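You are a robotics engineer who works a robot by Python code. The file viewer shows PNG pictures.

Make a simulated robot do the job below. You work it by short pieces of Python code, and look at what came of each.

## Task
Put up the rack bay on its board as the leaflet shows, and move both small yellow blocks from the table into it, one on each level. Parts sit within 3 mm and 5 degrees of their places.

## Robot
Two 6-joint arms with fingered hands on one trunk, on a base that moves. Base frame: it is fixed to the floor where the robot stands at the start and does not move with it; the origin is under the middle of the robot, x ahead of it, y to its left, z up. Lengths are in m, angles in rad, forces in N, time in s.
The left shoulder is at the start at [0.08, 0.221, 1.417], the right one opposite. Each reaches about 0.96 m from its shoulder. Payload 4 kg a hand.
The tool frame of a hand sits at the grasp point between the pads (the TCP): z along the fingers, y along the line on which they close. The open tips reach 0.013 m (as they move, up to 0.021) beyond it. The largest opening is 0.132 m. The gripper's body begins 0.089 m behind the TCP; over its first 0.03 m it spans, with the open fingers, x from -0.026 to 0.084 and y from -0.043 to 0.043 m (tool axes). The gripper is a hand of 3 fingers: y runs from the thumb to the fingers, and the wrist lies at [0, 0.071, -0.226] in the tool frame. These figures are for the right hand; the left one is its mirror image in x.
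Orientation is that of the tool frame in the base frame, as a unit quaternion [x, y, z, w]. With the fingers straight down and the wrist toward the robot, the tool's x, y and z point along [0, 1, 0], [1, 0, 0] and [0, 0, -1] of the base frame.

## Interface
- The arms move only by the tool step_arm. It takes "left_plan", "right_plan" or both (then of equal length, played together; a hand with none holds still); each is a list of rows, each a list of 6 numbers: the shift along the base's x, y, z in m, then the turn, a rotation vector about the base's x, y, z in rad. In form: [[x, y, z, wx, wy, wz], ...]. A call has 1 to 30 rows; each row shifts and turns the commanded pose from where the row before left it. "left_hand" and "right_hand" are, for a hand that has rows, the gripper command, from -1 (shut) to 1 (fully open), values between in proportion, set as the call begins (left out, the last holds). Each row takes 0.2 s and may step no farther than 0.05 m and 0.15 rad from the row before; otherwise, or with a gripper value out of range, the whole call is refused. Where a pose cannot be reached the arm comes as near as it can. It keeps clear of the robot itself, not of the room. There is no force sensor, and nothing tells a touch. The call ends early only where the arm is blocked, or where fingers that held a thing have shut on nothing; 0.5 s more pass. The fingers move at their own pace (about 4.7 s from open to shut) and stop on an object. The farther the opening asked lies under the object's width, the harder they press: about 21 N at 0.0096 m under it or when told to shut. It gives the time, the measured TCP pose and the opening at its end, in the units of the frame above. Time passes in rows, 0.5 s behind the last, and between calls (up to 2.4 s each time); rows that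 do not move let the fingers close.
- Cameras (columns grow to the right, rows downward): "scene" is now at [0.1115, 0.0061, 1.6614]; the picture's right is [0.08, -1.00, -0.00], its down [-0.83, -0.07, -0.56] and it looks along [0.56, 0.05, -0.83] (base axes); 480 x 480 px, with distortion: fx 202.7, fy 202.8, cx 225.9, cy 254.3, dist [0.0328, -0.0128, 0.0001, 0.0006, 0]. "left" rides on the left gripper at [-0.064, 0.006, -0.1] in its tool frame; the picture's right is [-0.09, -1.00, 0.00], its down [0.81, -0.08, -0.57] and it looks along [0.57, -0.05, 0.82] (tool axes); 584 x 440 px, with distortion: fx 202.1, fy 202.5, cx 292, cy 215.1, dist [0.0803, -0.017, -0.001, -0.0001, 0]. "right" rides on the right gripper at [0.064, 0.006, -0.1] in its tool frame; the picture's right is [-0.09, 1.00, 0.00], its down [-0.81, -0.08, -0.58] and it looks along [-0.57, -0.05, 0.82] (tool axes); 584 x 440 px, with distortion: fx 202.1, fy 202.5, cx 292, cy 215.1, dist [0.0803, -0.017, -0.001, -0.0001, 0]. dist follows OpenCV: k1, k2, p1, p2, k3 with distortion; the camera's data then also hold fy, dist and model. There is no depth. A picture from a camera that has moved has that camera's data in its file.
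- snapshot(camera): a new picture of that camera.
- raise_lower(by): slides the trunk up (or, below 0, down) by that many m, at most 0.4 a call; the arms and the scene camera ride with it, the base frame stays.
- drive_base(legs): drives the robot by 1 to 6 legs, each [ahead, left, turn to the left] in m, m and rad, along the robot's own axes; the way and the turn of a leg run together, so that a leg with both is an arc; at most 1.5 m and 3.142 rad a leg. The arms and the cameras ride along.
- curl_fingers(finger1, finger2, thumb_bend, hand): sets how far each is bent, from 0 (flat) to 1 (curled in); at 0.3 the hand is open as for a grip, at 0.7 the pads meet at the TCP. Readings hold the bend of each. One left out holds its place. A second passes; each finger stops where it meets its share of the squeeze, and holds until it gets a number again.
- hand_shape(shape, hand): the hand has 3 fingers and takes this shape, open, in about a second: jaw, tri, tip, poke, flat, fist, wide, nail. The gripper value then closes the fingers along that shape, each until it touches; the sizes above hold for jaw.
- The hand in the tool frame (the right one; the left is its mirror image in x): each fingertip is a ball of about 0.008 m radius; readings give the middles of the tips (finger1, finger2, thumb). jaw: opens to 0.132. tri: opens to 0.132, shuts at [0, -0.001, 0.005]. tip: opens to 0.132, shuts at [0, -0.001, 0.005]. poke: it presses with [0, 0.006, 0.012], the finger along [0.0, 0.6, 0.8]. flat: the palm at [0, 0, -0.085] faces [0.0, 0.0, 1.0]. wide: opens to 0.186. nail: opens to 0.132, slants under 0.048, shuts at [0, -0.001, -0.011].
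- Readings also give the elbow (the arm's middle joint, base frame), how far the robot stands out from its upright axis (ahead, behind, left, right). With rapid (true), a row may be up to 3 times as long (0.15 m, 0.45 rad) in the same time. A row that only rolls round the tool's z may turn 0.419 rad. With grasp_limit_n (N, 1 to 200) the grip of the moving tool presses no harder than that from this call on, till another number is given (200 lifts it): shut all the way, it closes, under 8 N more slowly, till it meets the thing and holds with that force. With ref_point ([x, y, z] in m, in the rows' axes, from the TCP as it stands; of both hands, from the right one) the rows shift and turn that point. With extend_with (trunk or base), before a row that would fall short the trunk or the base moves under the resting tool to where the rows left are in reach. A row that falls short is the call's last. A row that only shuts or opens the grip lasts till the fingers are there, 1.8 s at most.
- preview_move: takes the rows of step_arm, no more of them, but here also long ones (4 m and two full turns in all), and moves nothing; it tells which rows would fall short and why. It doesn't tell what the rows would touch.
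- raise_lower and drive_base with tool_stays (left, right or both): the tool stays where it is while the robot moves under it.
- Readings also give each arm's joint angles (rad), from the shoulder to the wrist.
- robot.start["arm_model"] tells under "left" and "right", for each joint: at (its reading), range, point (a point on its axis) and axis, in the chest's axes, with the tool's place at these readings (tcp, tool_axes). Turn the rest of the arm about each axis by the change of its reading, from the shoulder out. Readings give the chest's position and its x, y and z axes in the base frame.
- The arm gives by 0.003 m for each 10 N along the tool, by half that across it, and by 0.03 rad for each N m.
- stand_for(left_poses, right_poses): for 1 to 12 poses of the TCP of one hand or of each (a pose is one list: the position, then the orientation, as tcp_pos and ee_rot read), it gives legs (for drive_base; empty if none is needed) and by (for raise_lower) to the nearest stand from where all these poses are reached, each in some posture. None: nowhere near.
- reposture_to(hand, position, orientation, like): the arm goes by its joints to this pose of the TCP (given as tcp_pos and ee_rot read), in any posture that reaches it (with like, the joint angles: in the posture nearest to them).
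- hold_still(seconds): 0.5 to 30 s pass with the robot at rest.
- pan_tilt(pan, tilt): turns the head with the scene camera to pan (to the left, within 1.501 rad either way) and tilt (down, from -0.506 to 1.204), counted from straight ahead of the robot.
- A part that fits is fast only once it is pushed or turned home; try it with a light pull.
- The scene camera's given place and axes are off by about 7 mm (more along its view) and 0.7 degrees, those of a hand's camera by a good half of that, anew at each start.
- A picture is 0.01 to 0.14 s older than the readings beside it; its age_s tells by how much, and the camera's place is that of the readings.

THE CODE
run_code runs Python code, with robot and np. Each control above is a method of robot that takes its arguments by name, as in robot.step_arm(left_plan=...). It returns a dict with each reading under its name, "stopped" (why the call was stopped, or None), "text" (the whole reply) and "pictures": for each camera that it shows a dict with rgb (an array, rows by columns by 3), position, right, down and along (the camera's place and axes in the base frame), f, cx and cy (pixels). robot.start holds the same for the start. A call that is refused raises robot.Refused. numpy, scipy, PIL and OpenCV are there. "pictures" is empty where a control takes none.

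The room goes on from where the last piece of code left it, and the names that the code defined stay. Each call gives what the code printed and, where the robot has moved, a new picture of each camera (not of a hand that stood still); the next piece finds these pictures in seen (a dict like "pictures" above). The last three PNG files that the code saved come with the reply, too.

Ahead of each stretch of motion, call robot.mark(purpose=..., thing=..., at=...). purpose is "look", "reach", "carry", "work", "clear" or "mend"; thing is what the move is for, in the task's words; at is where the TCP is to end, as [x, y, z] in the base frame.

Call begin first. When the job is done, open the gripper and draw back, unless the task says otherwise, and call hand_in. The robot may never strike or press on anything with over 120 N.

Request:
begin()

```text
The code runs in /workdir/runs/start0.
time_s: 0.0
left_tcp_pos: [0.6, 0.2218, 0.8007]
left_ee_rot: [0.707, 0.707, 0.0, -0.001]
left_gripper_width: 0.132
left_shape: jaw
left_bend: [0.3, 0.3, 0.3]
left_fingertips: [[-0.0117, 0.0739, 0.0056], [0.0116, 0.074, 0.0043], [-0.0004, -0.0744, 0.0041]]
left_joint angles: [0.0, 0.679, 0.0, 0.646, 0.0, -2.019, 0.0]
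left_elbow: [0.345, 0.2219, 1.1487]
right_tcp_pos: [0.5989, -0.2209, 0.8011]
right_ee_rot: [0.707, 0.707, 0.0, -0.001]
right_gripper_width: 0.1317
right_shape: jaw
right_bend: [0.3, 0.3, 0.3]
right_fingertips: [[0.0115, 0.0737, 0.0048], [-0.0123, 0.0737, 0.0044], [-0.0001, -0.0747, 0.004]]
right_joint angles: [0.0, 0.679, 0.0, 0.648, 0.0, -2.021, 0.0]
right_elbow: [0.3466, -0.2204, 1.147]
trunk travel left (down, up): [-0.669, 0.171]
robot x, y, heading: [-0.0054, 0.0004, -0.001]
stands out: [0.726, 0.29, 0.293, 0.293]
chest position: [0.0052, 0.0, 1.4165]
chest axes: [[1.0, 0.0, -0.0036], [0.0, 1.0, 0.0], [0.0036, 0.0, 1.0]]
head pan, tilt: [0.082, 0.974]
at 0 s; pictures: scene, right, left
```

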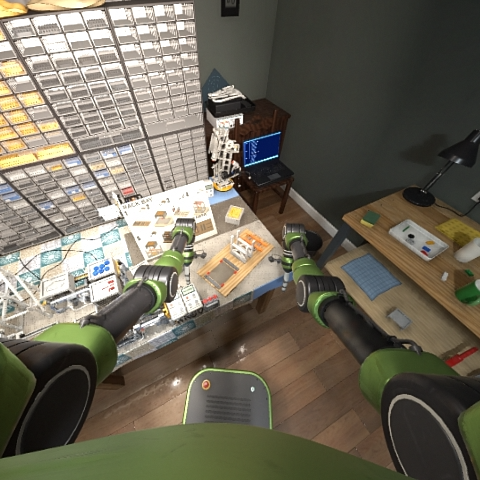

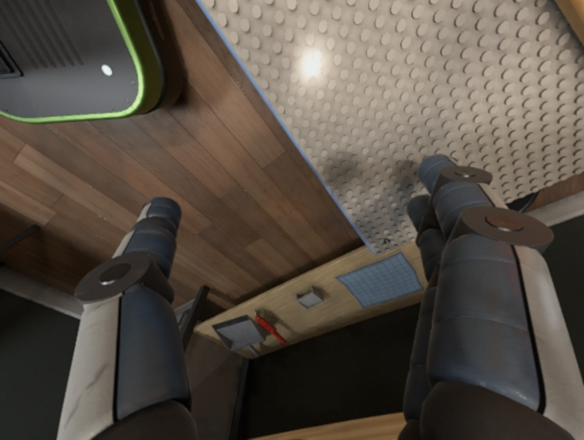

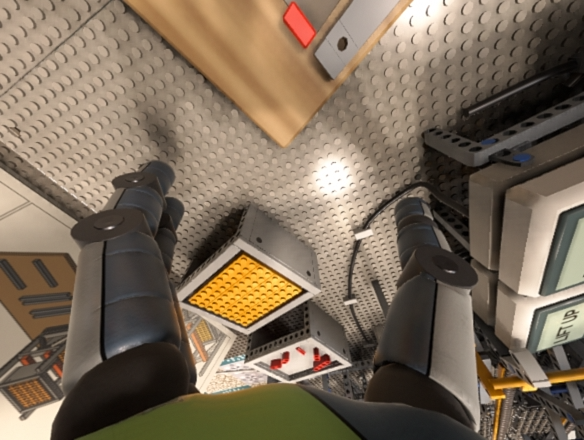

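```python
import cv2, os
from PIL import Image
print(os.getcwd(), os.listdir('.'))
S=robot.start
print(S.keys())
for k,v in S['pictures'].items():
    print(k,{a:(b if a!='rgb' else b.shape) for a,b in v.items()})
print(S['arm_model'])
def crop(p,box,sc,name):
    im=Image.fromarray(p['rgb'] if isinstance(p,dict) else p).crop(box)
    im=im.resize((int(im.width*sc),int(im.height*sc)),Image.BICUBIC); im.save(name)
crop(S['pictures']['scene'],(100,160,320,340),5,'a.png')
crop(S['pictures']['scene'],(0,0,480,480),2,'b.png')
```

```text
/workdir/runs/start0 ['now.json', '.link', '.new', '.mark', '.shown', 'printed.txt', 'pics']
dict_keys(['stopped', 'text', 'time_s', 'left_tcp_pos', 'left_ee_rot', 'left_gripper_width', 'left_shape', 'left_bend', 'left_fingertips', 'left_joint angles', 'left_elbow', 'right_tcp_pos', 'right_ee_rot', 'right_gripper_width', 'right_shape', 'right_bend', 'right_fingertips', 'right_joint angles', 'right_elbow', 'trunk travel left (down, up)', 'robot x, y, heading', 'stands out', 'chest position', 'chest axes', 'head pan, tilt', 'pictures', 'arm_model'])
scene {'position': array([0.1115, 0.0061, 1.6614]), 'right': array([ 8.140e-02, -9.967e-01, -3.000e-04]), 'down': array([-0.8265, -0.0673, -0.5589]), 'along': array([ 0.557 ,  0.0457, -0.8292]), 'f': 202.7, 'cx': 225.9, 'cy': 254.3, 'fy': 202.8, 'dist': array([ 0.0328, -0.0128,  0.0001,  0.0006,  0.    ]), 'model': 'radial', 'age_s': 0.05, 'rgb': (480, 480, 3)}
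right {'position': array([ 0.6058, -0.1574,  0.9   ]), 'right': array([ 0.9956, -0.0935, -0.0022]), 'down': array([-0.0754, -0.8147,  0.575 ]), 'along': array([-0.0556, -0.5723, -0.8182]), 'f': 202.1, 'cx': 292.0, 'cy': 215.1, 'fy': 202.5, 'dist': array([ 0.0803, -0.017 , -0.001 , -0.0001,  0.    ]), 'model': 'radial', 'age_s': 0.029, 'rgb': (440, 584, 3)}
left {'position': array([0.6065, 0.157 , 0.9002]), 'right': array([-9.957e-01, -9.290e-02, -1.000e-04]), 'down': array([-0.076 ,  0.8145,  0.5752]), 'along': array([-0.0534,  0.5728, -0.818 ]), 'f': 202.1, 'cx': 292.0, 'cy': 215.1, 'fy': 202.5, 'dist': array([ 0.0803, -0.017 , -0.001 , -0.0001,  0.    ]), 'model': 'radial', 'age_s': 0.016, 'rgb': (440, 584, 3)}
{'left': {'at': [0.0, 0.67858, 0.0, 0.6456, 0.0, -2.02004, 0.0], 'range': [[-1.8675, 1.8675], [-1.15192, 2.16421], [0.0, 0.0], [0.03491, 2.56563], [-2.86234, 2.86234], [-2.00713, 2.00713], [-3.00197, 3.00197]], 'point': [[0.0746, 0.2208, 0.104], [0.0749, 0.2208, 0.0004], [0.1459, 0.2208, -0.0869], [0.3408, 0.2208, -0.2667], [0.4379, 0.2209, -0.3299], [0.6636, 0.2209, -0.3859], [0.619, 0.2209, -0.4397]], 'axis': [[-0.0036, 0.0, 1.0], [0.0001, -1.0, 0.0], [0.0, 0.0, 0.0], [0.0001, -1.0, 0.0], [-0.9706, -0.0001, 0.2406], [0.0001, -1.0, 0.0], [0.6382, 0.0001, 0.7698]], 'slides': [False, False, False, False, False, False, False], 'tcp': [0.5943, 0.2209, -0.6119], 'tool_axes': [[-0.0001, 1.0, -0.0001], [1.0, 0.0001, 0.0059], [0.0059, -0.0001, -1.0]]}, 'right': {'at': [0.0, 0.67876, 0.0, 0.64699, 0.0, -2.02161, 0.0], 'range': [[-1.8675, 1.8675], [-1.15192, 2.16421], [0.0, 0.0], [0.03491, 2.56563], [-2.86234, 2.86234], [-2.00713, 2.00713], [-3.00197, 3.00197]], 'point': [[0.0746, -0.2208, 0.104], [0.0749, -0.2208, 0.0004], [0.1459, -0.2208, -0.0869], [0.3408, -0.2208, -0.2667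], [0.438, -0.2209, -0.3297], [0.6639, -0.2209, -0.3853], [0.6192, -0.2209, -0.4392]], 'axis': [[0.0036, 0.0, -1.0], [-0.0001, -1.0, 0.0], [0.0, 0.0, 0.0], [-0.0001, -1.0, 0.0], [0.971, 0.0, -0.2391], [0.0, -1.0, 0.0001], [-0.6382, 0.0, -0.7698]], 'slides': [False, False, False, False, False, False, False], 'tcp': [0.5945, -0.2209, -0.6114], 'tool_axes': [[0.0, 1.0, -0.0001], [1.0, 0.0, 0.0059], [0.0059, -0.0001, -1.0]]}}
at 0 s; pictures: a.png, b.png
```

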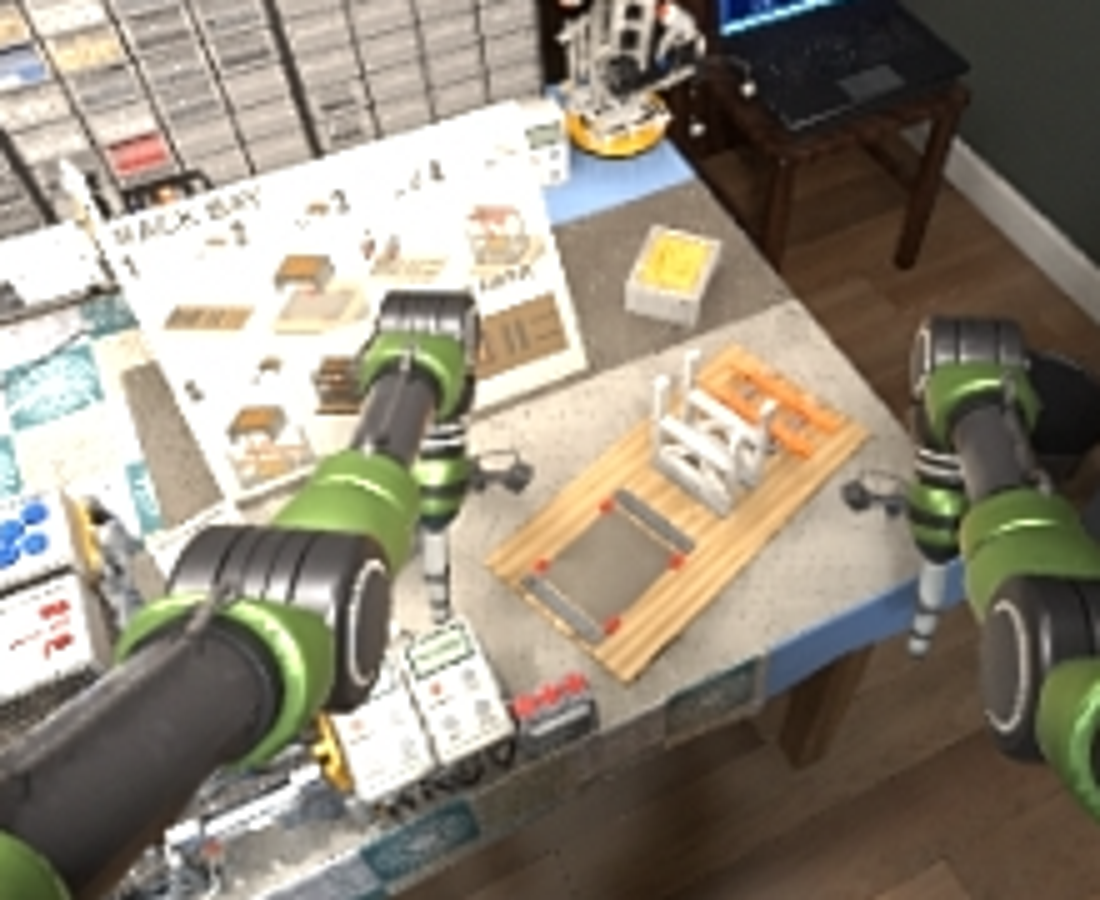

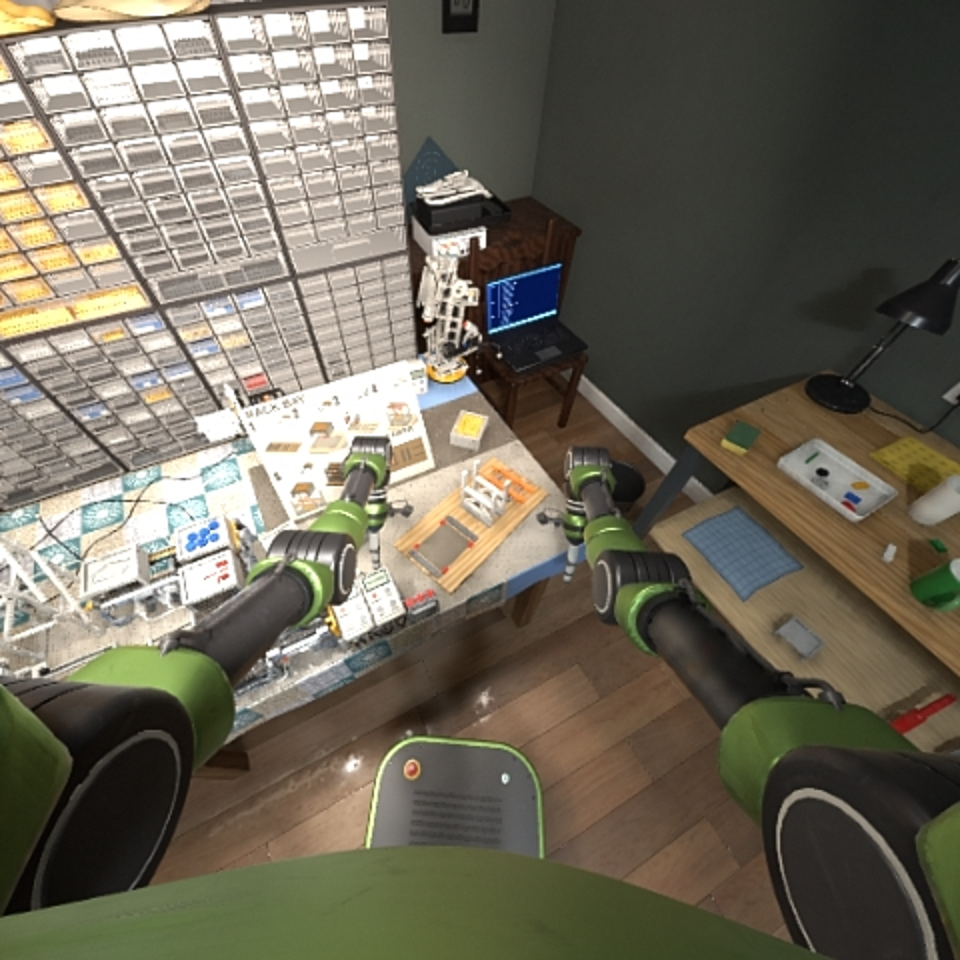

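```python
from scipy.spatial.transform import Rotation as Rot
def Kmat(p): return np.array([[p['f'],0,p['cx']],[0,p.get('fy',p['f']),p['cy']],[0,0,1.]])
def Rcam(p):
    R=np.array([p['right'],p['down'],p['along']]).T
    U,_,Vt=np.linalg.svd(R); return U@Vt
def ray(p,uv):
    uv=np.array(uv,float).reshape(-1,1,2)
    n=cv2.undistortPointsIter(uv,Kmat(p),np.array(p['dist'],float),None,None,(3,100,1e-9)).reshape(-1,2)
    d=np.c_[n,np.ones(len(n))]@Rcam(p).T
    return d/np.linalg.norm(d,axis=1)[:,None]
def onz(p,uv,z):
    d=ray(p,uv); o=np.array(p['position']); t=(z-o[2])/d[:,2]; return o+d*t[:,None]
def proj(p,X):
    X=np.array(X,float).reshape(-1,3); c=(X-np.array(p['position']))@Rcam(p)
    uv,_=cv2.projectPoints(c,np.zeros(3),np.zeros(3),Kmat(p),np.array(p['dist'],float)); return uv.reshape(-1,2)
def tri(obs):
    A=np.zeros((3,3));b=np.zeros(3)
    for p,uv in obs:
        d=ray(p,uv)[0];M=np.eye(3)-np.outer(d,d);A+=M;b+=M@np.array(p['position'])
    X=np.linalg.solve(A,b); return X,[np.round(proj(p,X)[0]-uv,1) for p,uv in obs]
def snap(cam,n=1):
    ps=[]
    for i in range(n):
        r=robot.snapshot(camera=cam); ps.append(r['pictures'][cam])
    p=dict(ps[-1]); p['rgb']=np.mean([q['rgb'].astype(float) for q in ps],0).round().astype(np.uint8); return p
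np.set_printoptions(precision=4,suppress=True)
r=robot.snapshot(camera='scene'); print(r['text'])
P0=S['pictures']
crop(P0['left'],(0,0,584,440),2.2,'a.png')
crop(P0['right'],(0,0,584,440),2.2,'b.png')
crop(r['pictures']['scene'],(185,195,285,305),10,'c.png')
```

```text
taken
at 0 s; pictures: a.png, b.png, c.png
```

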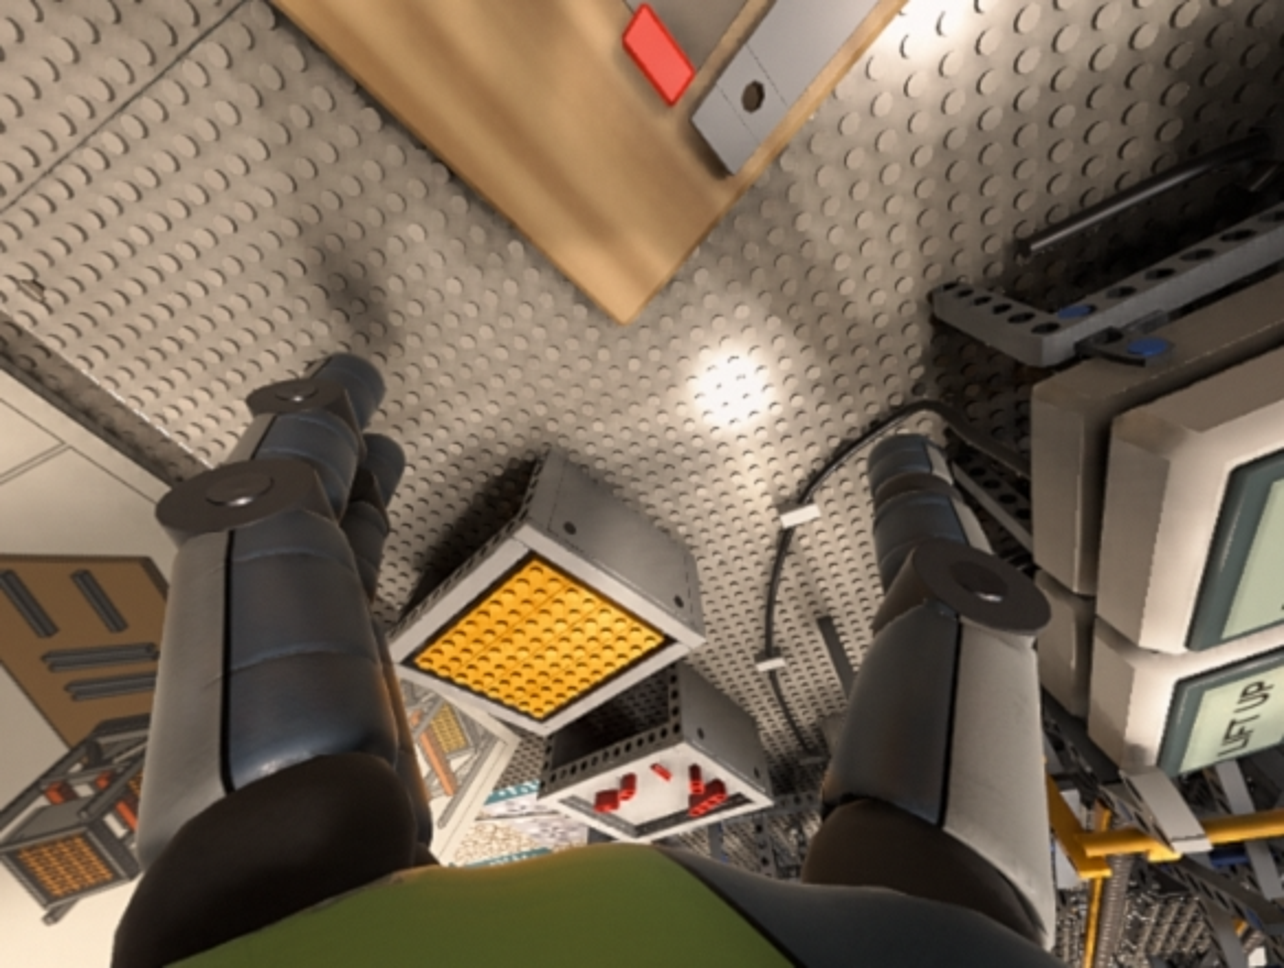

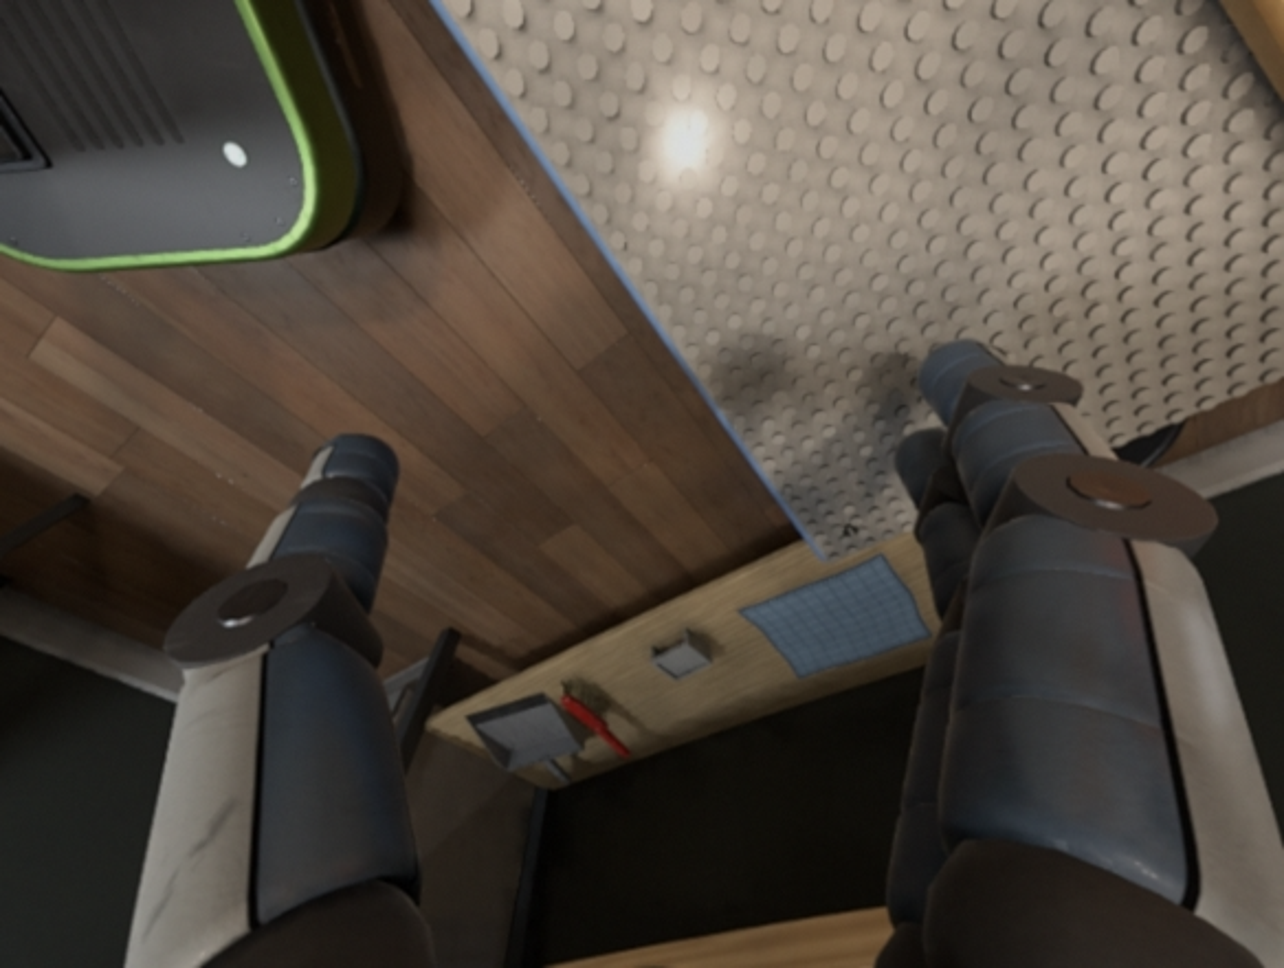

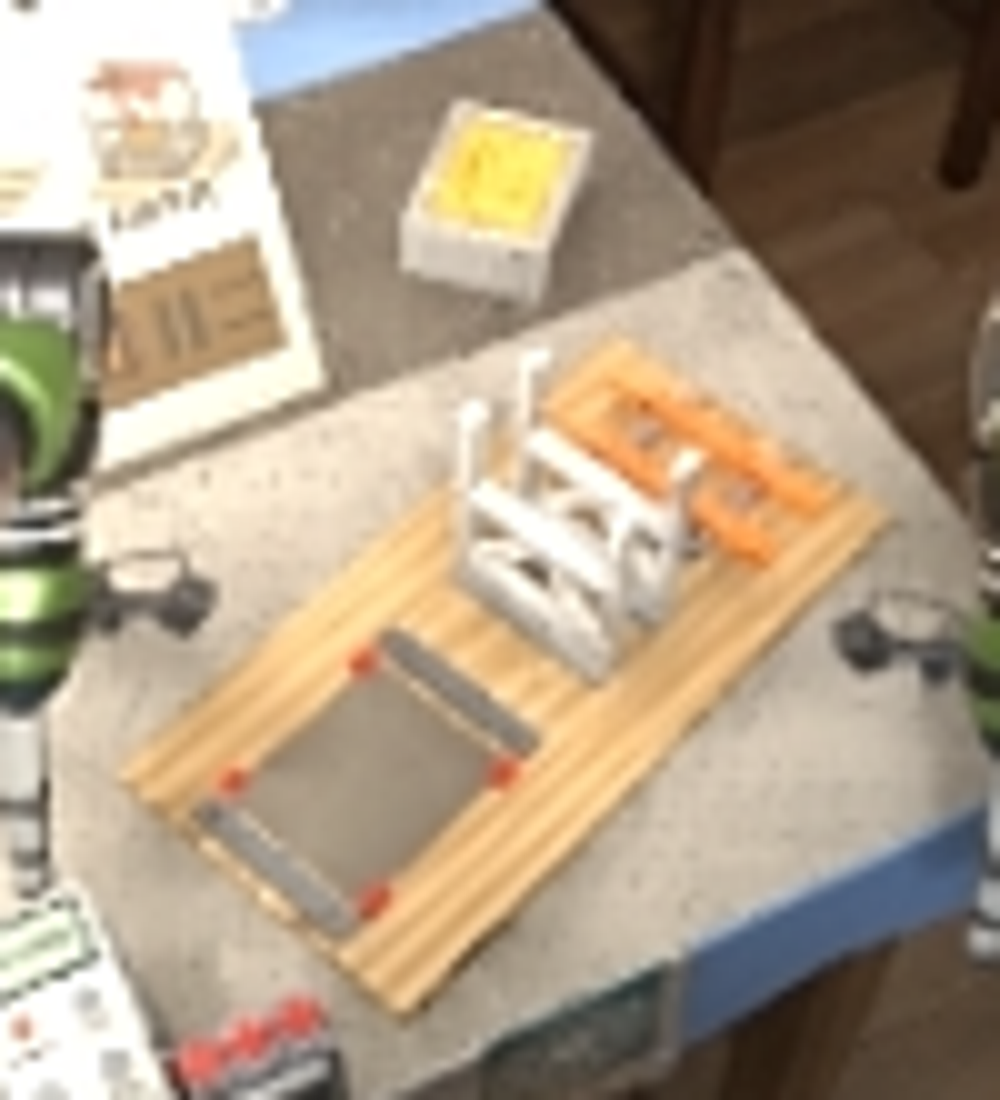

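```python
ps=r['pictures']['scene']; pl=P0['left']
def cs(u,v): return (185+u/10-.5,195+v/10-.5)
def cl(u,v): return (u/2.2-.5,v/2.2-.5)
print(tri([(ps,cs(122,778)),(pl,cl(625,322))]))
print(tri([(ps,cs(235,780)),(pl,cl(660,52))]))
print(tri([(ps,cs(213,820)),(pl,cl(753,96))]))
for z in (0.72,0.75):
  print(z)
  for n,uv in dict(c1=(122,778),c2=(403,1012),c3=(890,512),c4=(620,340),r1=(235,780),r2=(365,658),r3=(505,773),r4=(375,900),blk=(470,285),leafbr=(325,385),f1=(455,570),f2=(597,680)).items(): print(n,onz(ps,cs(*uv),z))
def ca(u,v): return (100+u/5-.5,160+v/5-.5)
for uv in [(88,220),(520,100),(587,368),(232,502),(665,140),(965,560),(400,780)]: print(uv,onz(ps,ca(*uv),0.74),onz(ps,ca(*uv),0.84))
```

```text
(array([0.6081, 0.2017, 0.7387]), [array([-0.6, -0.2]), array([ 1. , -4.3])])
(array([0.6043, 0.1386, 0.7502]), [array([-0.,  0.]), array([-0.2, -0.7])])
(array([0.5802, 0.1454, 0.7519]), [array([ 0.2, -0. ]), array([0.1, 2. ])])
0.72
c1 [[0.6172 0.2024 0.72  ]]
c2 [[0.4989 0.0435 0.72  ]]
c3 [[ 0.8255 -0.21    0.72  ]]
c4 [[ 0.9438 -0.0521  0.72  ]]
r1 [[0.6208 0.1428 0.72  ]]
r2 [[0.7021 0.0816 0.72  ]]
r3 [[0.6365 0.0009 0.72  ]]
r4 [[0.5577 0.0627 0.72  ]]
blk [[0.9815 0.0423 0.72  ]]
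leafbr [[0.8937 0.1241 0.72  ]]
f1 [[0.7648 0.0365 0.72  ]]
f2 [[ 0.6983 -0.0458  0.72  ]]
0.75
c1 [[0.601  0.1961 0.75  ]]
c2 [[0.4865 0.0423 0.75  ]]
c3 [[ 0.8028 -0.2031  0.75  ]]
c4 [[ 0.9172 -0.0503  0.75  ]]
r1 [[0.6045 0.1384 0.75  ]]
r2 [[0.6833 0.0792 0.75  ]]
r3 [[0.6198 0.0011 0.75  ]]
r4 [[0.5435 0.0609 0.75  ]]
blk [[0.9538 0.0412 0.75  ]]
leafbr [[0.8688 0.1203 0.75  ]]
f1 [[0.7439 0.0355 0.75  ]]
f2 [[ 0.6796 -0.0441  0.75  ]]
(88, 220) [[1.0711 0.7973 0.74  ]] [[0.9669 0.7114 0.84  ]]
(520, 100) [[1.3691 0.2722 0.74  ]] [[1.2326 0.2433 0.84  ]]
(587, 368) [[0.8763 0.1221 0.74  ]] [[0.7933 0.1095 0.84  ]]
(232, 502) [[0.6596 0.4814 0.74  ]] [[0.6001 0.4298 0.84  ]]
(665, 140) [[1.2972 0.0568 0.74  ]] [[1.1685 0.0513 0.84  ]]
(965, 560) [[ 0.6516 -0.2946  0.74  ]] [[ 0.593 -0.262  0.84 ]]
(400, 780) [[0.3796 0.2397 0.74  ]] [[0.3505 0.2143 0.84  ]]
at 0 s; pictures: none, as the robot has not moved
```

```python
ST=dict(S)
def upd(r):
    for k,v in r.items():
        if k!='pictures': ST[k]=v
    return r
def pose(h): return np.array(ST[h+'_tcp_pos'],float), Rot.from_quat(ST[h+'_ee_rot'])
CAM={'left':(np.array([-0.064,0.006,-0.1]),np.array([[-0.09,-1,0],[0.81,-0.08,-0.57],[0.57,-0.05,0.82]]).T),
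     'right':(np.array([0.064,0.006,-0.1]),np.array([[-0.09,1,0],[-0.81,-0.08,-0.58],[-0.57,-0.05,0.82]]).T)}
for h in CAM:
    p,R=pose(h); CAM[h]=(R.inv().apply(P0[h]['position']-p), R.inv().as_matrix()@Rcam(P0[h])); print(h,CAM[h])
AM=S['arm_model']
def fk(h,q,chest=None,full=False):
    m=AM[h]; R=np.eye(3); t=np.zeros(3); pts=[]
    for i in range(7):
        a=np.array(m['axis'][i]); p=np.array(m['point'][i]); pts.append(R@p+t)
        if np.linalg.norm(a)<.5: continue
        Ri=Rot.from_rotvec(a/np.linalg.norm(a)*(q[i]-m['at'][i])).as_matrix()
        t=t+R@(p-Ri@p); R=R@Ri
    cp,cA=chest if chest is not None else (np.array(ST['chest position']),np.array(ST['chest axes']).T)
    P=cp+cA@(R@np.array(m['tcp'])+t); RR=cA@R@np.array(m['tool_axes']).T
    if full: return P,Rot.from_matrix(RR),[cp+cA@x for x in pts]
    return P,Rot.from_matrix(RR)
from scipy.optimize import least_squares
IDX=[0,1,3,4,5,6]
def ik(h,P,R,q0=None,chest=None):
    q0=np.array(ST[h+'_joint angles'] if q0 is None else q0,float)
    rg=np.array(AM[h]['range'])[IDX]
    def f(x):
        q=np.zeros(7);q[IDX]=x;p,r=fk(h,q,chest);return np.r_[p-P,0.3*(r*R.inv()).as_rotvec()]
    s=least_squares(f,np.clip(q0[IDX],rg[:,0]+1e-4,rg[:,1]-1e-4),bounds=(rg[:,0],rg[:,1]))
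    q=np.zeros(7);q[IDX]=s.x;return q,np.linalg.norm(s.fun)
print(fk('left',S['left_joint angles'])[0],fk('left',S['left_joint angles'])[1].as_quat())
def rows(p0,R0,wps,v=0.035,w=0.12,n=None,rad=0.03):
    """flowing path through waypoints [(pos,Rot)], corners rounded, eased ends"""
    Ps=[np.array(p0,float)]+[np.array(a,float) for a,_ in wps]; Rs=[R0]
    for _,b in wps: Rs.append(Rs[-1] if b is None else b)
    L=[max(np.linalg.norm(Ps[i+1]-Ps[i])/v,(Rs[i+1]*Rs[i].inv()).magnitude()/w,1e-6) for i in range(len(wps))]
    C=np.r_[0,np.cumsum(L)]; T=C[-1]
    def at(s):
        i=min(max(np.searchsorted(C,s)-1,0),len(L)-1); u=(s-C[i])/L[i]
        return Ps[i]+(Ps[i+1]-Ps[i])*u, Rot.from_rotvec((Rs[i+1]*Rs[i].inv()).as_rotvec()*u)*Rs[i]
    def pos(s):
        for i in range(1,len(L)):
            d=min(rad/v,L[i-1]/2,L[i]/2)
            if d>0 and abs(s-C[i])<d:
                u=(s-C[i]+d)/(2*d); return (1-u)**2*at(C[i]-d)[0]+2*u*(1-u)*Ps[i]+u*u*at(C[i]+d)[0]
        return at(s)[0]
    if n is None: n=int(np.ceil(T+1)) if T>1.0 else 1
    wt=np.ones(n)
    if n>=3: wt[0]=wt[-1]=0.5
    ss=np.r_[0,np.cumsum(wt)]/wt.sum()*T; out=[]
    for a,b in zip(ss[:-1],ss[1:]):
        out.append(np.r_[pos(b)-pos(a),(at(b)[1]*at(a)[1].inv()).as_rotvec()].tolist())
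    return out
CMD={h:pose(h) for h in ('left','right')}
def campose(h,C,along,down):
    a=np.array(along,float);a/=np.linalg.norm(a);d=np.array(down,float);d-=a*(d@a);d/=np.linalg.norm(d)
    Rc=np.array([np.cross(d,a),d,a]).T; R=Rot.from_matrix(Rc@CAM[h][1].T); return np.array(C)-R.apply(CAM[h][0]),R
Pl,Rl=campose('left',[0.60,0.215,1.01],[0.76,0.48,-0.44],[-0.5,0.866,0])
print(Pl,Rl.as_matrix(),ik('left',Pl,Rl))
pl_=rows(*CMD['left'],[(CMD['left'][0]+[0,0,0.08],Rot.from_rotvec([0,-0.25,0])*CMD['left'][1]),(Pl,Rl)])
print(len(pl_),robot.preview_move(left_plan=pl_)['text'])
```

```text
left (array([-0.0647,  0.0064, -0.0996]), array([[-0.0929,  0.8153,  0.5716],
       [-0.9957, -0.0768, -0.0522],
       [ 0.0013, -0.574 ,  0.8189]]))
right (array([ 0.0636,  0.0068, -0.0988]), array([[-0.0936, -0.8139, -0.5734],
       [ 0.9956, -0.0761, -0.0544],
       [ 0.0006, -0.576 ,  0.8174]]))
[0.5979 0.2209 0.8027] [0.7071 0.7071 0.0014 0.0015]
[0.6922 0.2685 0.9573] [[ 0.0395  0.3802  0.9241]
 [ 0.9871  0.1287 -0.0951]
 [-0.1551  0.9159 -0.3702]] (array([ 0.1797,  0.1607,  0.    ,  1.6752,  0.2424, -1.3851, -0.1708]), np.float64(3.0599103087392656e-14))
12 left hand would fall short: row 1, 2, 3, 4 (row 1: joint 5 at its end (1 is at the shoulder); short by 0.016 m and 0.052 rad; another posture of the arm reaches the last pose; with extend_with the robot looks for a place from which the rows are in reach)
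left fingertips at the last pose, as now bent (base frame): [[0.723, 0.265, 1.026], [0.724, 0.289, 1.023], [0.666, 0.258, 0.888]]
at 0 s; pictures: scene
```

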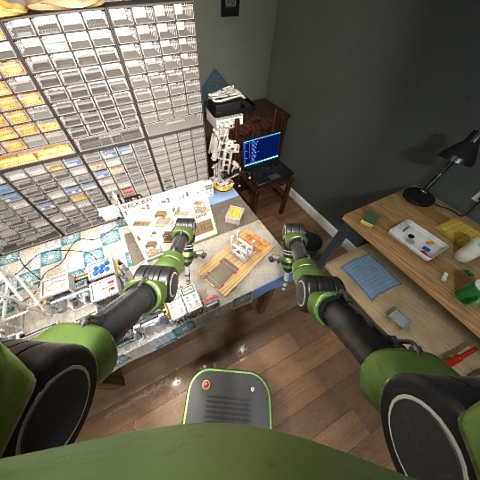

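```python
def apply_rows(h,rs):
    p,R=CMD[h]
    for x in rs: p=p+np.array(x[:3]); R=Rot.from_rotvec(x[3:])*R
    CMD[h]=(p,R)
def brief(r):
    print('t',r.get('time_s'),'stopped:',r['stopped'])
    for h in ('left','right'):
        if h+'_tcp_pos' in r: print(h,r[h+'_tcp_pos'],r[h+'_ee_rot'],'w',r[h+'_gripper_width'],'q',r[h+'_joint angles'])
    print('chest',r.get('chest position'),'base',r.get('robot x, y, heading'))
pl_=rows(*CMD['left'],[(Pl,Rl)])
t=robot.preview_move(left_plan=pl_)['text']; print(t)
if 'fall short' not in t:
    robot.mark(purpose='look',thing='leaflet',at=Pl.tolist())
    r=upd(robot.step_arm(left_plan=pl_)); apply_rows('left',pl_); print(r['text'])
    L1=snap('left',4); crop(L1,(130,30,450,400),3.5,'a.png')
```

```text
left hand would fall short: row 1, 2, 3, 4, 5, 6 (row 1: joint 5 at its end (1 is at the shoulder); short by 0.008 m and 0.052 rad; another posture of the arm reaches the last pose; with extend_with the robot looks for a place from which the rows are in reach)
left fingertips at the last pose, as now bent (base frame): [[0.723, 0.265, 1.027], [0.724, 0.289, 1.023], [0.666, 0.258, 0.889]]
at 0 s; pictures: scene
```

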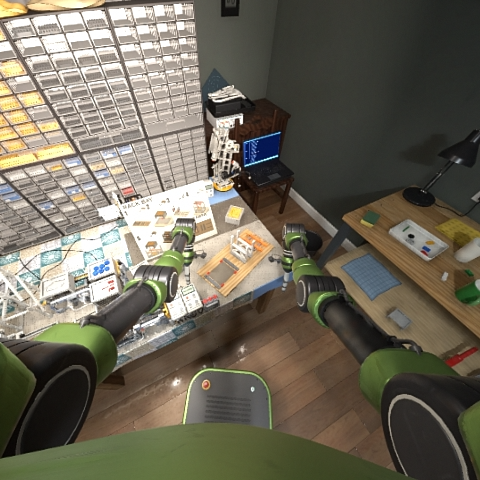

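```python
TIPS=np.array([[0.012,0.074,0.005],[-0.012,0.074,0.005],[0,-0.075,0.004]])
def jrows(h,qs,n,pend=None):
    qs=np.array(qs,float); wt=np.ones(n); wt[0]=wt[-1]=.5; ss=np.r_[0,np.cumsum(wt)]/wt.sum()
    def bez(u):
        a=qs.copy()
        while len(a)>1: a=a[:-1]*(1-u)+a[1:]*u
        return a[0]
    ps_=[fk(h,bez(u)) for u in ss]
    dp=CMD[h][0]-ps_[0][0]; dr=(CMD[h][1]*ps_[0][1].inv()).as_rotvec()
    ps_=[(p+dp*(1-u),Rot.from_rotvec(dr*(1-u))*R) for (p,R),u in zip(ps_,ss)]
    return [np.r_[b[0]-a[0],(b[1]*a[1].inv()).as_rotvec()].tolist() for a,b in zip(ps_[:-1],ps_[1:])]
def trace(h,rs,tips=TIPS,q=None,chest=None):
    p,R=CMD[h]
    for x in rs:
        p=p+np.array(x[:3]); R=Rot.from_rotvec(x[3:])*R; q,e=ik(h,p,R,q,chest)
        print(np.round(p,3),'step %.3f %.3f'%(np.linalg.norm(x[:3]),np.linalg.norm(x[3:])),np.round(q[IDX],2),'e%.3f'%e,np.round(p+R.apply(tips[[0,2]]),3).tolist())
q0=np.array(S['left_joint angles']); q1=ik('left',Pl,Rl)[0]
pl_=jrows('left',[q0,q1],12); trace('left',pl_)
print(robot.preview_move(left_plan=pl_)['text'])
for uv in [(520,520),(705,640),(545,735),(385,655)]: print(onz(pl,cl(*uv),0.785))
for uv in [(552,450),(693,552)]: print(onz(pl,cl(*uv),0.74))
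```

```text
[0.608 0.223 0.799] step 0.008 0.055 [ 0.01  0.68  0.65  0.01 -1.97 -0.01] e0.000 [[0.682, 0.235, 0.797], [0.533, 0.222, 0.791]]
[0.624 0.225 0.798] step 0.016 0.109 [ 0.03  0.63  0.75  0.03 -1.92 -0.02] e0.000 [[0.698, 0.238, 0.804], [0.55, 0.224, 0.782]]
[0.639 0.228 0.8  ] step 0.015 0.109 [ 0.04  0.57  0.85  0.05 -1.87 -0.04] e0.000 [[0.711, 0.242, 0.814], [0.567, 0.225, 0.777]]
[0.652 0.231 0.806] step 0.015 0.109 [ 0.06  0.52  0.95  0.08 -1.81 -0.06] e0.000 [[0.723, 0.246, 0.827], [0.584, 0.227, 0.776]]
[0.665 0.235 0.816] step 0.016 0.109 [ 0.07  0.47  1.05  0.1  -1.76 -0.07] e0.000 [[0.733, 0.251, 0.844], [0.6, 0.23, 0.778]]
[0.675 0.239 0.829] step 0.017 0.109 [ 0.09  0.43  1.15  0.12 -1.7  -0.09] e0.000 [[0.74, 0.256, 0.864], [0.615, 0.233, 0.785]]
[0.684 0.244 0.845] step 0.019 0.109 [ 0.11  0.38  1.25  0.14 -1.64 -0.1 ] e0.000 [[0.744, 0.262, 0.887], [0.629, 0.237, 0.795]]
[0.69  0.249 0.865] step 0.021 0.109 [ 0.12  0.33  1.34  0.16 -1.59 -0.12] e0.000 [[0.745, 0.268, 0.913], [0.641, 0.241, 0.809]]
[0.694 0.255 0.888] step 0.024 0.109 [ 0.14  0.28  1.44  0.19 -1.53 -0.13] e0.000 [[0.744, 0.274, 0.941], [0.651, 0.246, 0.827]]
[0.696 0.26  0.914] step 0.026 0.109 [ 0.16  0.23  1.53  0.21 -1.47 -0.15] e0.000 [[0.739, 0.28, 0.972], [0.66, 0.251, 0.848]]
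[0.694 0.266 0.942] step 0.029 0.109 [ 0.17  0.18  1.63  0.23 -1.41 -0.16] e0.000 [[0.731, 0.287, 1.004], [0.665, 0.256, 0.873]]
[0.692 0.269 0.957] step 0.016 0.054 [ 0.18  0.16  1.68  0.24 -1.39 -0.17] e0.000 [[0.725, 0.289, 1.021], [0.667, 0.259, 0.887]]
every row is in reach
left fingertips at the last pose, as now bent (base frame): [[0.723, 0.265, 1.026], [0.724, 0.289, 1.022], [0.666, 0.258, 0.888]]
[[0.6389 0.2604 0.785 ]]
[[0.5652 0.3203 0.785 ]]
[[0.6343 0.4057 0.785 ]]
[[0.6993 0.3409 0.785 ]]
[[0.6357 0.2603 0.74  ]]
[[0.567  0.3141 0.74  ]]
at 0 s; pictures: scene
```

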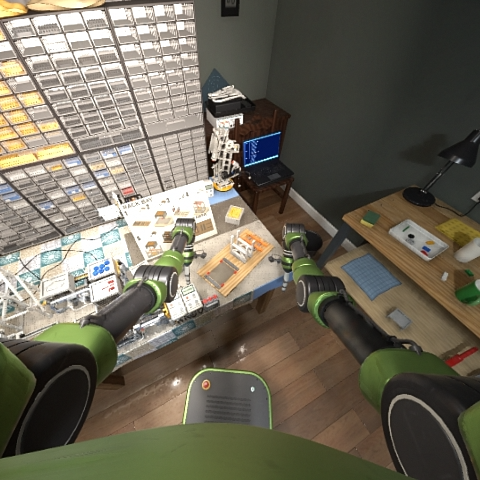

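```python
qm=(q0+q1)/2+np.array([-0.03,0.17,0,0,0,0,0])
pl_=jrows('left',[q0,qm,q1],12); trace('left',pl_)
t=robot.preview_move(left_plan=pl_)['text']; print(t)
if 'fall short' not in t:
    robot.mark(purpose='look',thing='leaflet',at=Pl.tolist())
    r=upd(robot.step_arm(left_plan=pl_)); apply_rows('left',pl_); print(r['text'])
    L1=snap('left',4); crop(L1,(130,30,450,400),3.5,'a.png')
```

```text
[0.617 0.221 0.807] step 0.018 0.069 [ 0.01  0.69  0.65  0.01 -1.97 -0.01] e0.000 [[0.691, 0.234, 0.806], [0.543, 0.221, 0.798]]
[0.648 0.222 0.82 ] step 0.034 0.134 [ 0.02  0.66  0.75  0.03 -1.92 -0.02] e0.000 [[0.722, 0.234, 0.829], [0.575, 0.221, 0.801]]
[0.674 0.223 0.835] step 0.030 0.128 [ 0.03  0.63  0.85  0.05 -1.87 -0.04] e0.000 [[0.746, 0.236, 0.852], [0.604, 0.221, 0.807]]
[0.696 0.226 0.85 ] step 0.026 0.123 [ 0.04  0.6   0.95  0.08 -1.81 -0.06] e0.000 [[0.765, 0.24, 0.876], [0.63, 0.223, 0.814]]
[0.712 0.229 0.866] step 0.023 0.117 [ 0.06  0.56  1.05  0.1  -1.76 -0.07] e0.000 [[0.778, 0.244, 0.899], [0.65, 0.226, 0.823]]
[0.723 0.234 0.882] step 0.020 0.111 [ 0.08  0.51  1.15  0.12 -1.7  -0.09] e0.000 [[0.784, 0.25, 0.922], [0.667, 0.229, 0.832]]
[0.729 0.24  0.897] step 0.017 0.106 [ 0.09  0.46  1.25  0.14 -1.64 -0.1 ] e0.000 [[0.786, 0.256, 0.943], [0.678, 0.234, 0.842]]
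[0.729 0.246 0.912] step 0.016 0.101 [ 0.11  0.4   1.34  0.16 -1.59 -0.12] e0.000 [[0.781, 0.263, 0.963], [0.684, 0.239, 0.852]]
[0.725 0.252 0.925] step 0.016 0.095 [ 0.13  0.34  1.44  0.19 -1.53 -0.13] e0.000 [[0.771, 0.271, 0.981], [0.685, 0.244, 0.862]]
[0.715 0.259 0.939] step 0.018 0.090 [ 0.15  0.27  1.53  0.21 -1.47 -0.15] e0.000 [[0.756, 0.278, 0.998], [0.682, 0.25, 0.872]]
[0.701 0.265 0.951] step 0.020 0.085 [ 0.17  0.2   1.63  0.23 -1.41 -0.16] e0.000 [[0.737, 0.286, 1.014], [0.673, 0.256, 0.882]]
[0.692 0.269 0.957] step 0.011 0.040 [ 0.18  0.16  1.68  0.24 -1.39 -0.17] e0.000 [[0.725, 0.289, 1.021], [0.667, 0.259, 0.887]]
every row is in reach
left fingertips at the last pose, as now bent (base frame): [[0.723, 0.265, 1.026], [0.724, 0.288, 1.023], [0.666, 0.257, 0.888]]
time_s: 3.8
left_tcp_pos: [0.6896, 0.2672, 0.9602]
left_ee_rot: [0.566, 0.604, 0.338, 0.448]
left_gripper_width: 0.132
left_shape: jaw
left_bend: [0.3, 0.3, 0.3]
left_fingertips: [[-0.0117, 0.0739, 0.0056], [0.0116, 0.074, 0.0043], [-0.0004, -0.0744, 0.0041]]
left_joint angles: [0.178, 0.147, 0.0, 1.705, 0.244, -1.398, -0.166]
left_elbow: [0.1698, 0.2359, 1.0512]
right_tcp_pos: [0.5984, -0.2209, 0.8009]
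right_ee_rot: [0.707, 0.707, 0.0, -0.001]
right_gripper_width: 0.1317
right_shape: jaw
right_bend: [0.3, 0.3, 0.3]
right_fingertips: [[0.0115, 0.0737, 0.0048], [-0.0123, 0.0737, 0.0044], [-0.0001, -0.0747, 0.004]]
right_joint angles: [0.0, 0.682, 0.0, 0.639, 0.0, -2.018, 0.0]
right_elbow: [0.3444, -0.223, 1.1524]
left joints allow a turn about the tool's z of: [2.618, -3.142]
trunk travel left (down, up): [-0.669, 0.171]
robot x, y, heading: [-0.0054, 0.0004, -0.001]
stands out: [0.733, 0.29, 0.349, 0.292]
chest position: [0.0044, 0.0005, 1.4168]
chest axes: [[1.0, 0.0, -0.003], [0.0, 1.0, -0.0002], [0.003, 0.0002, 1.0]]
head pan, tilt: [0.082, 0.974]
at 4 s; pictures: scene, left, a.png
```

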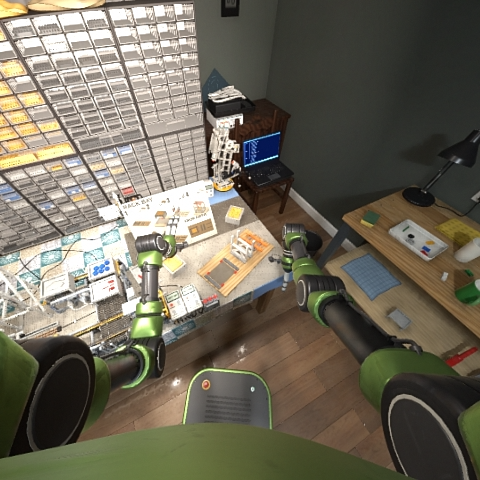

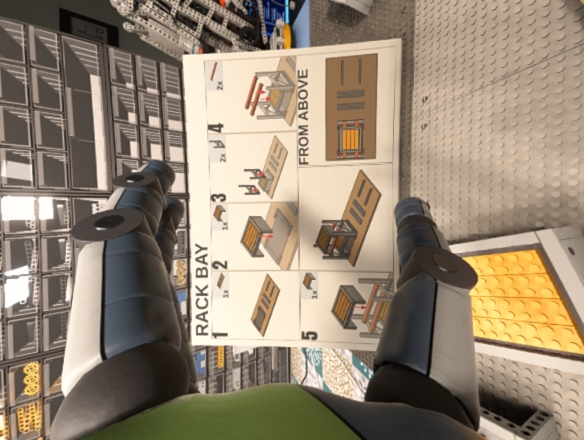

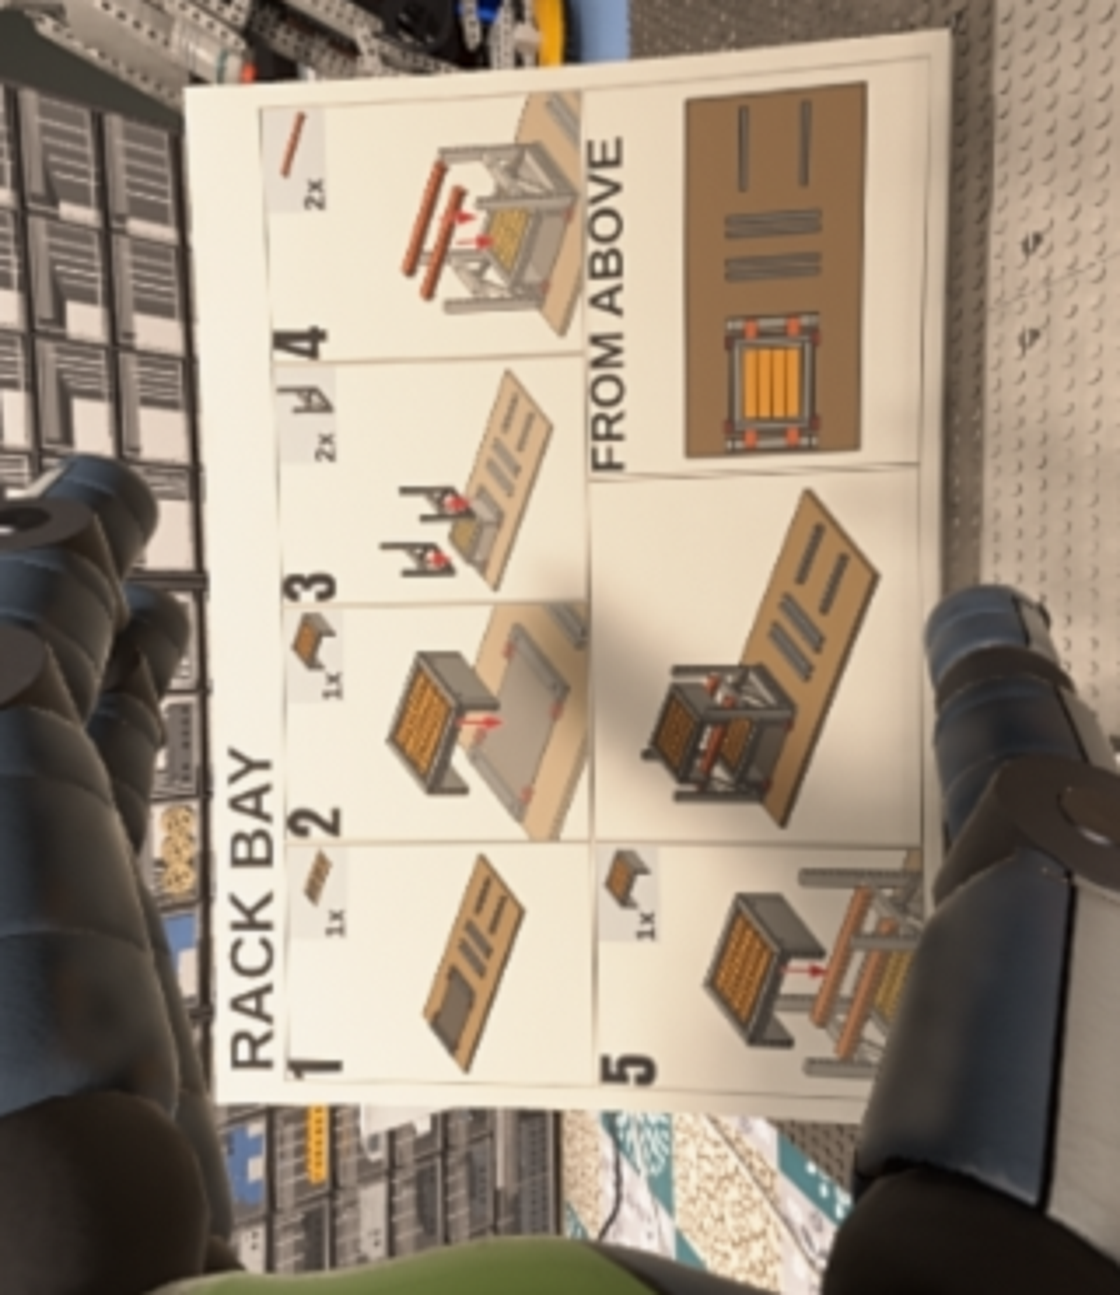

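```python
L1=snap('left',12)
def sharp(a,s=1.0,k=1.0):
    a=a.astype(np.float32); return np.clip(a+k*(a-cv2.GaussianBlur(a,(0,0),s)),0,255).astype(np.uint8)
def rc(p,box,sc,name,rot=-90):
    im=Image.fromarray(sharp(p['rgb'])).crop(box); im=im.resize((int(im.width*sc),int(im.height*sc)),Image.LANCZOS).rotate(rot,expand=True); im.save(name)
rc(L1,(200,50,305,275),7,'a.png')
rc(L1,(300,45,395,170),11,'b.png')
rc(L1,(298,165,398,345),8.5,'c.png')
```

```text
at 4 s; pictures: a.png, b.png, c.png
```

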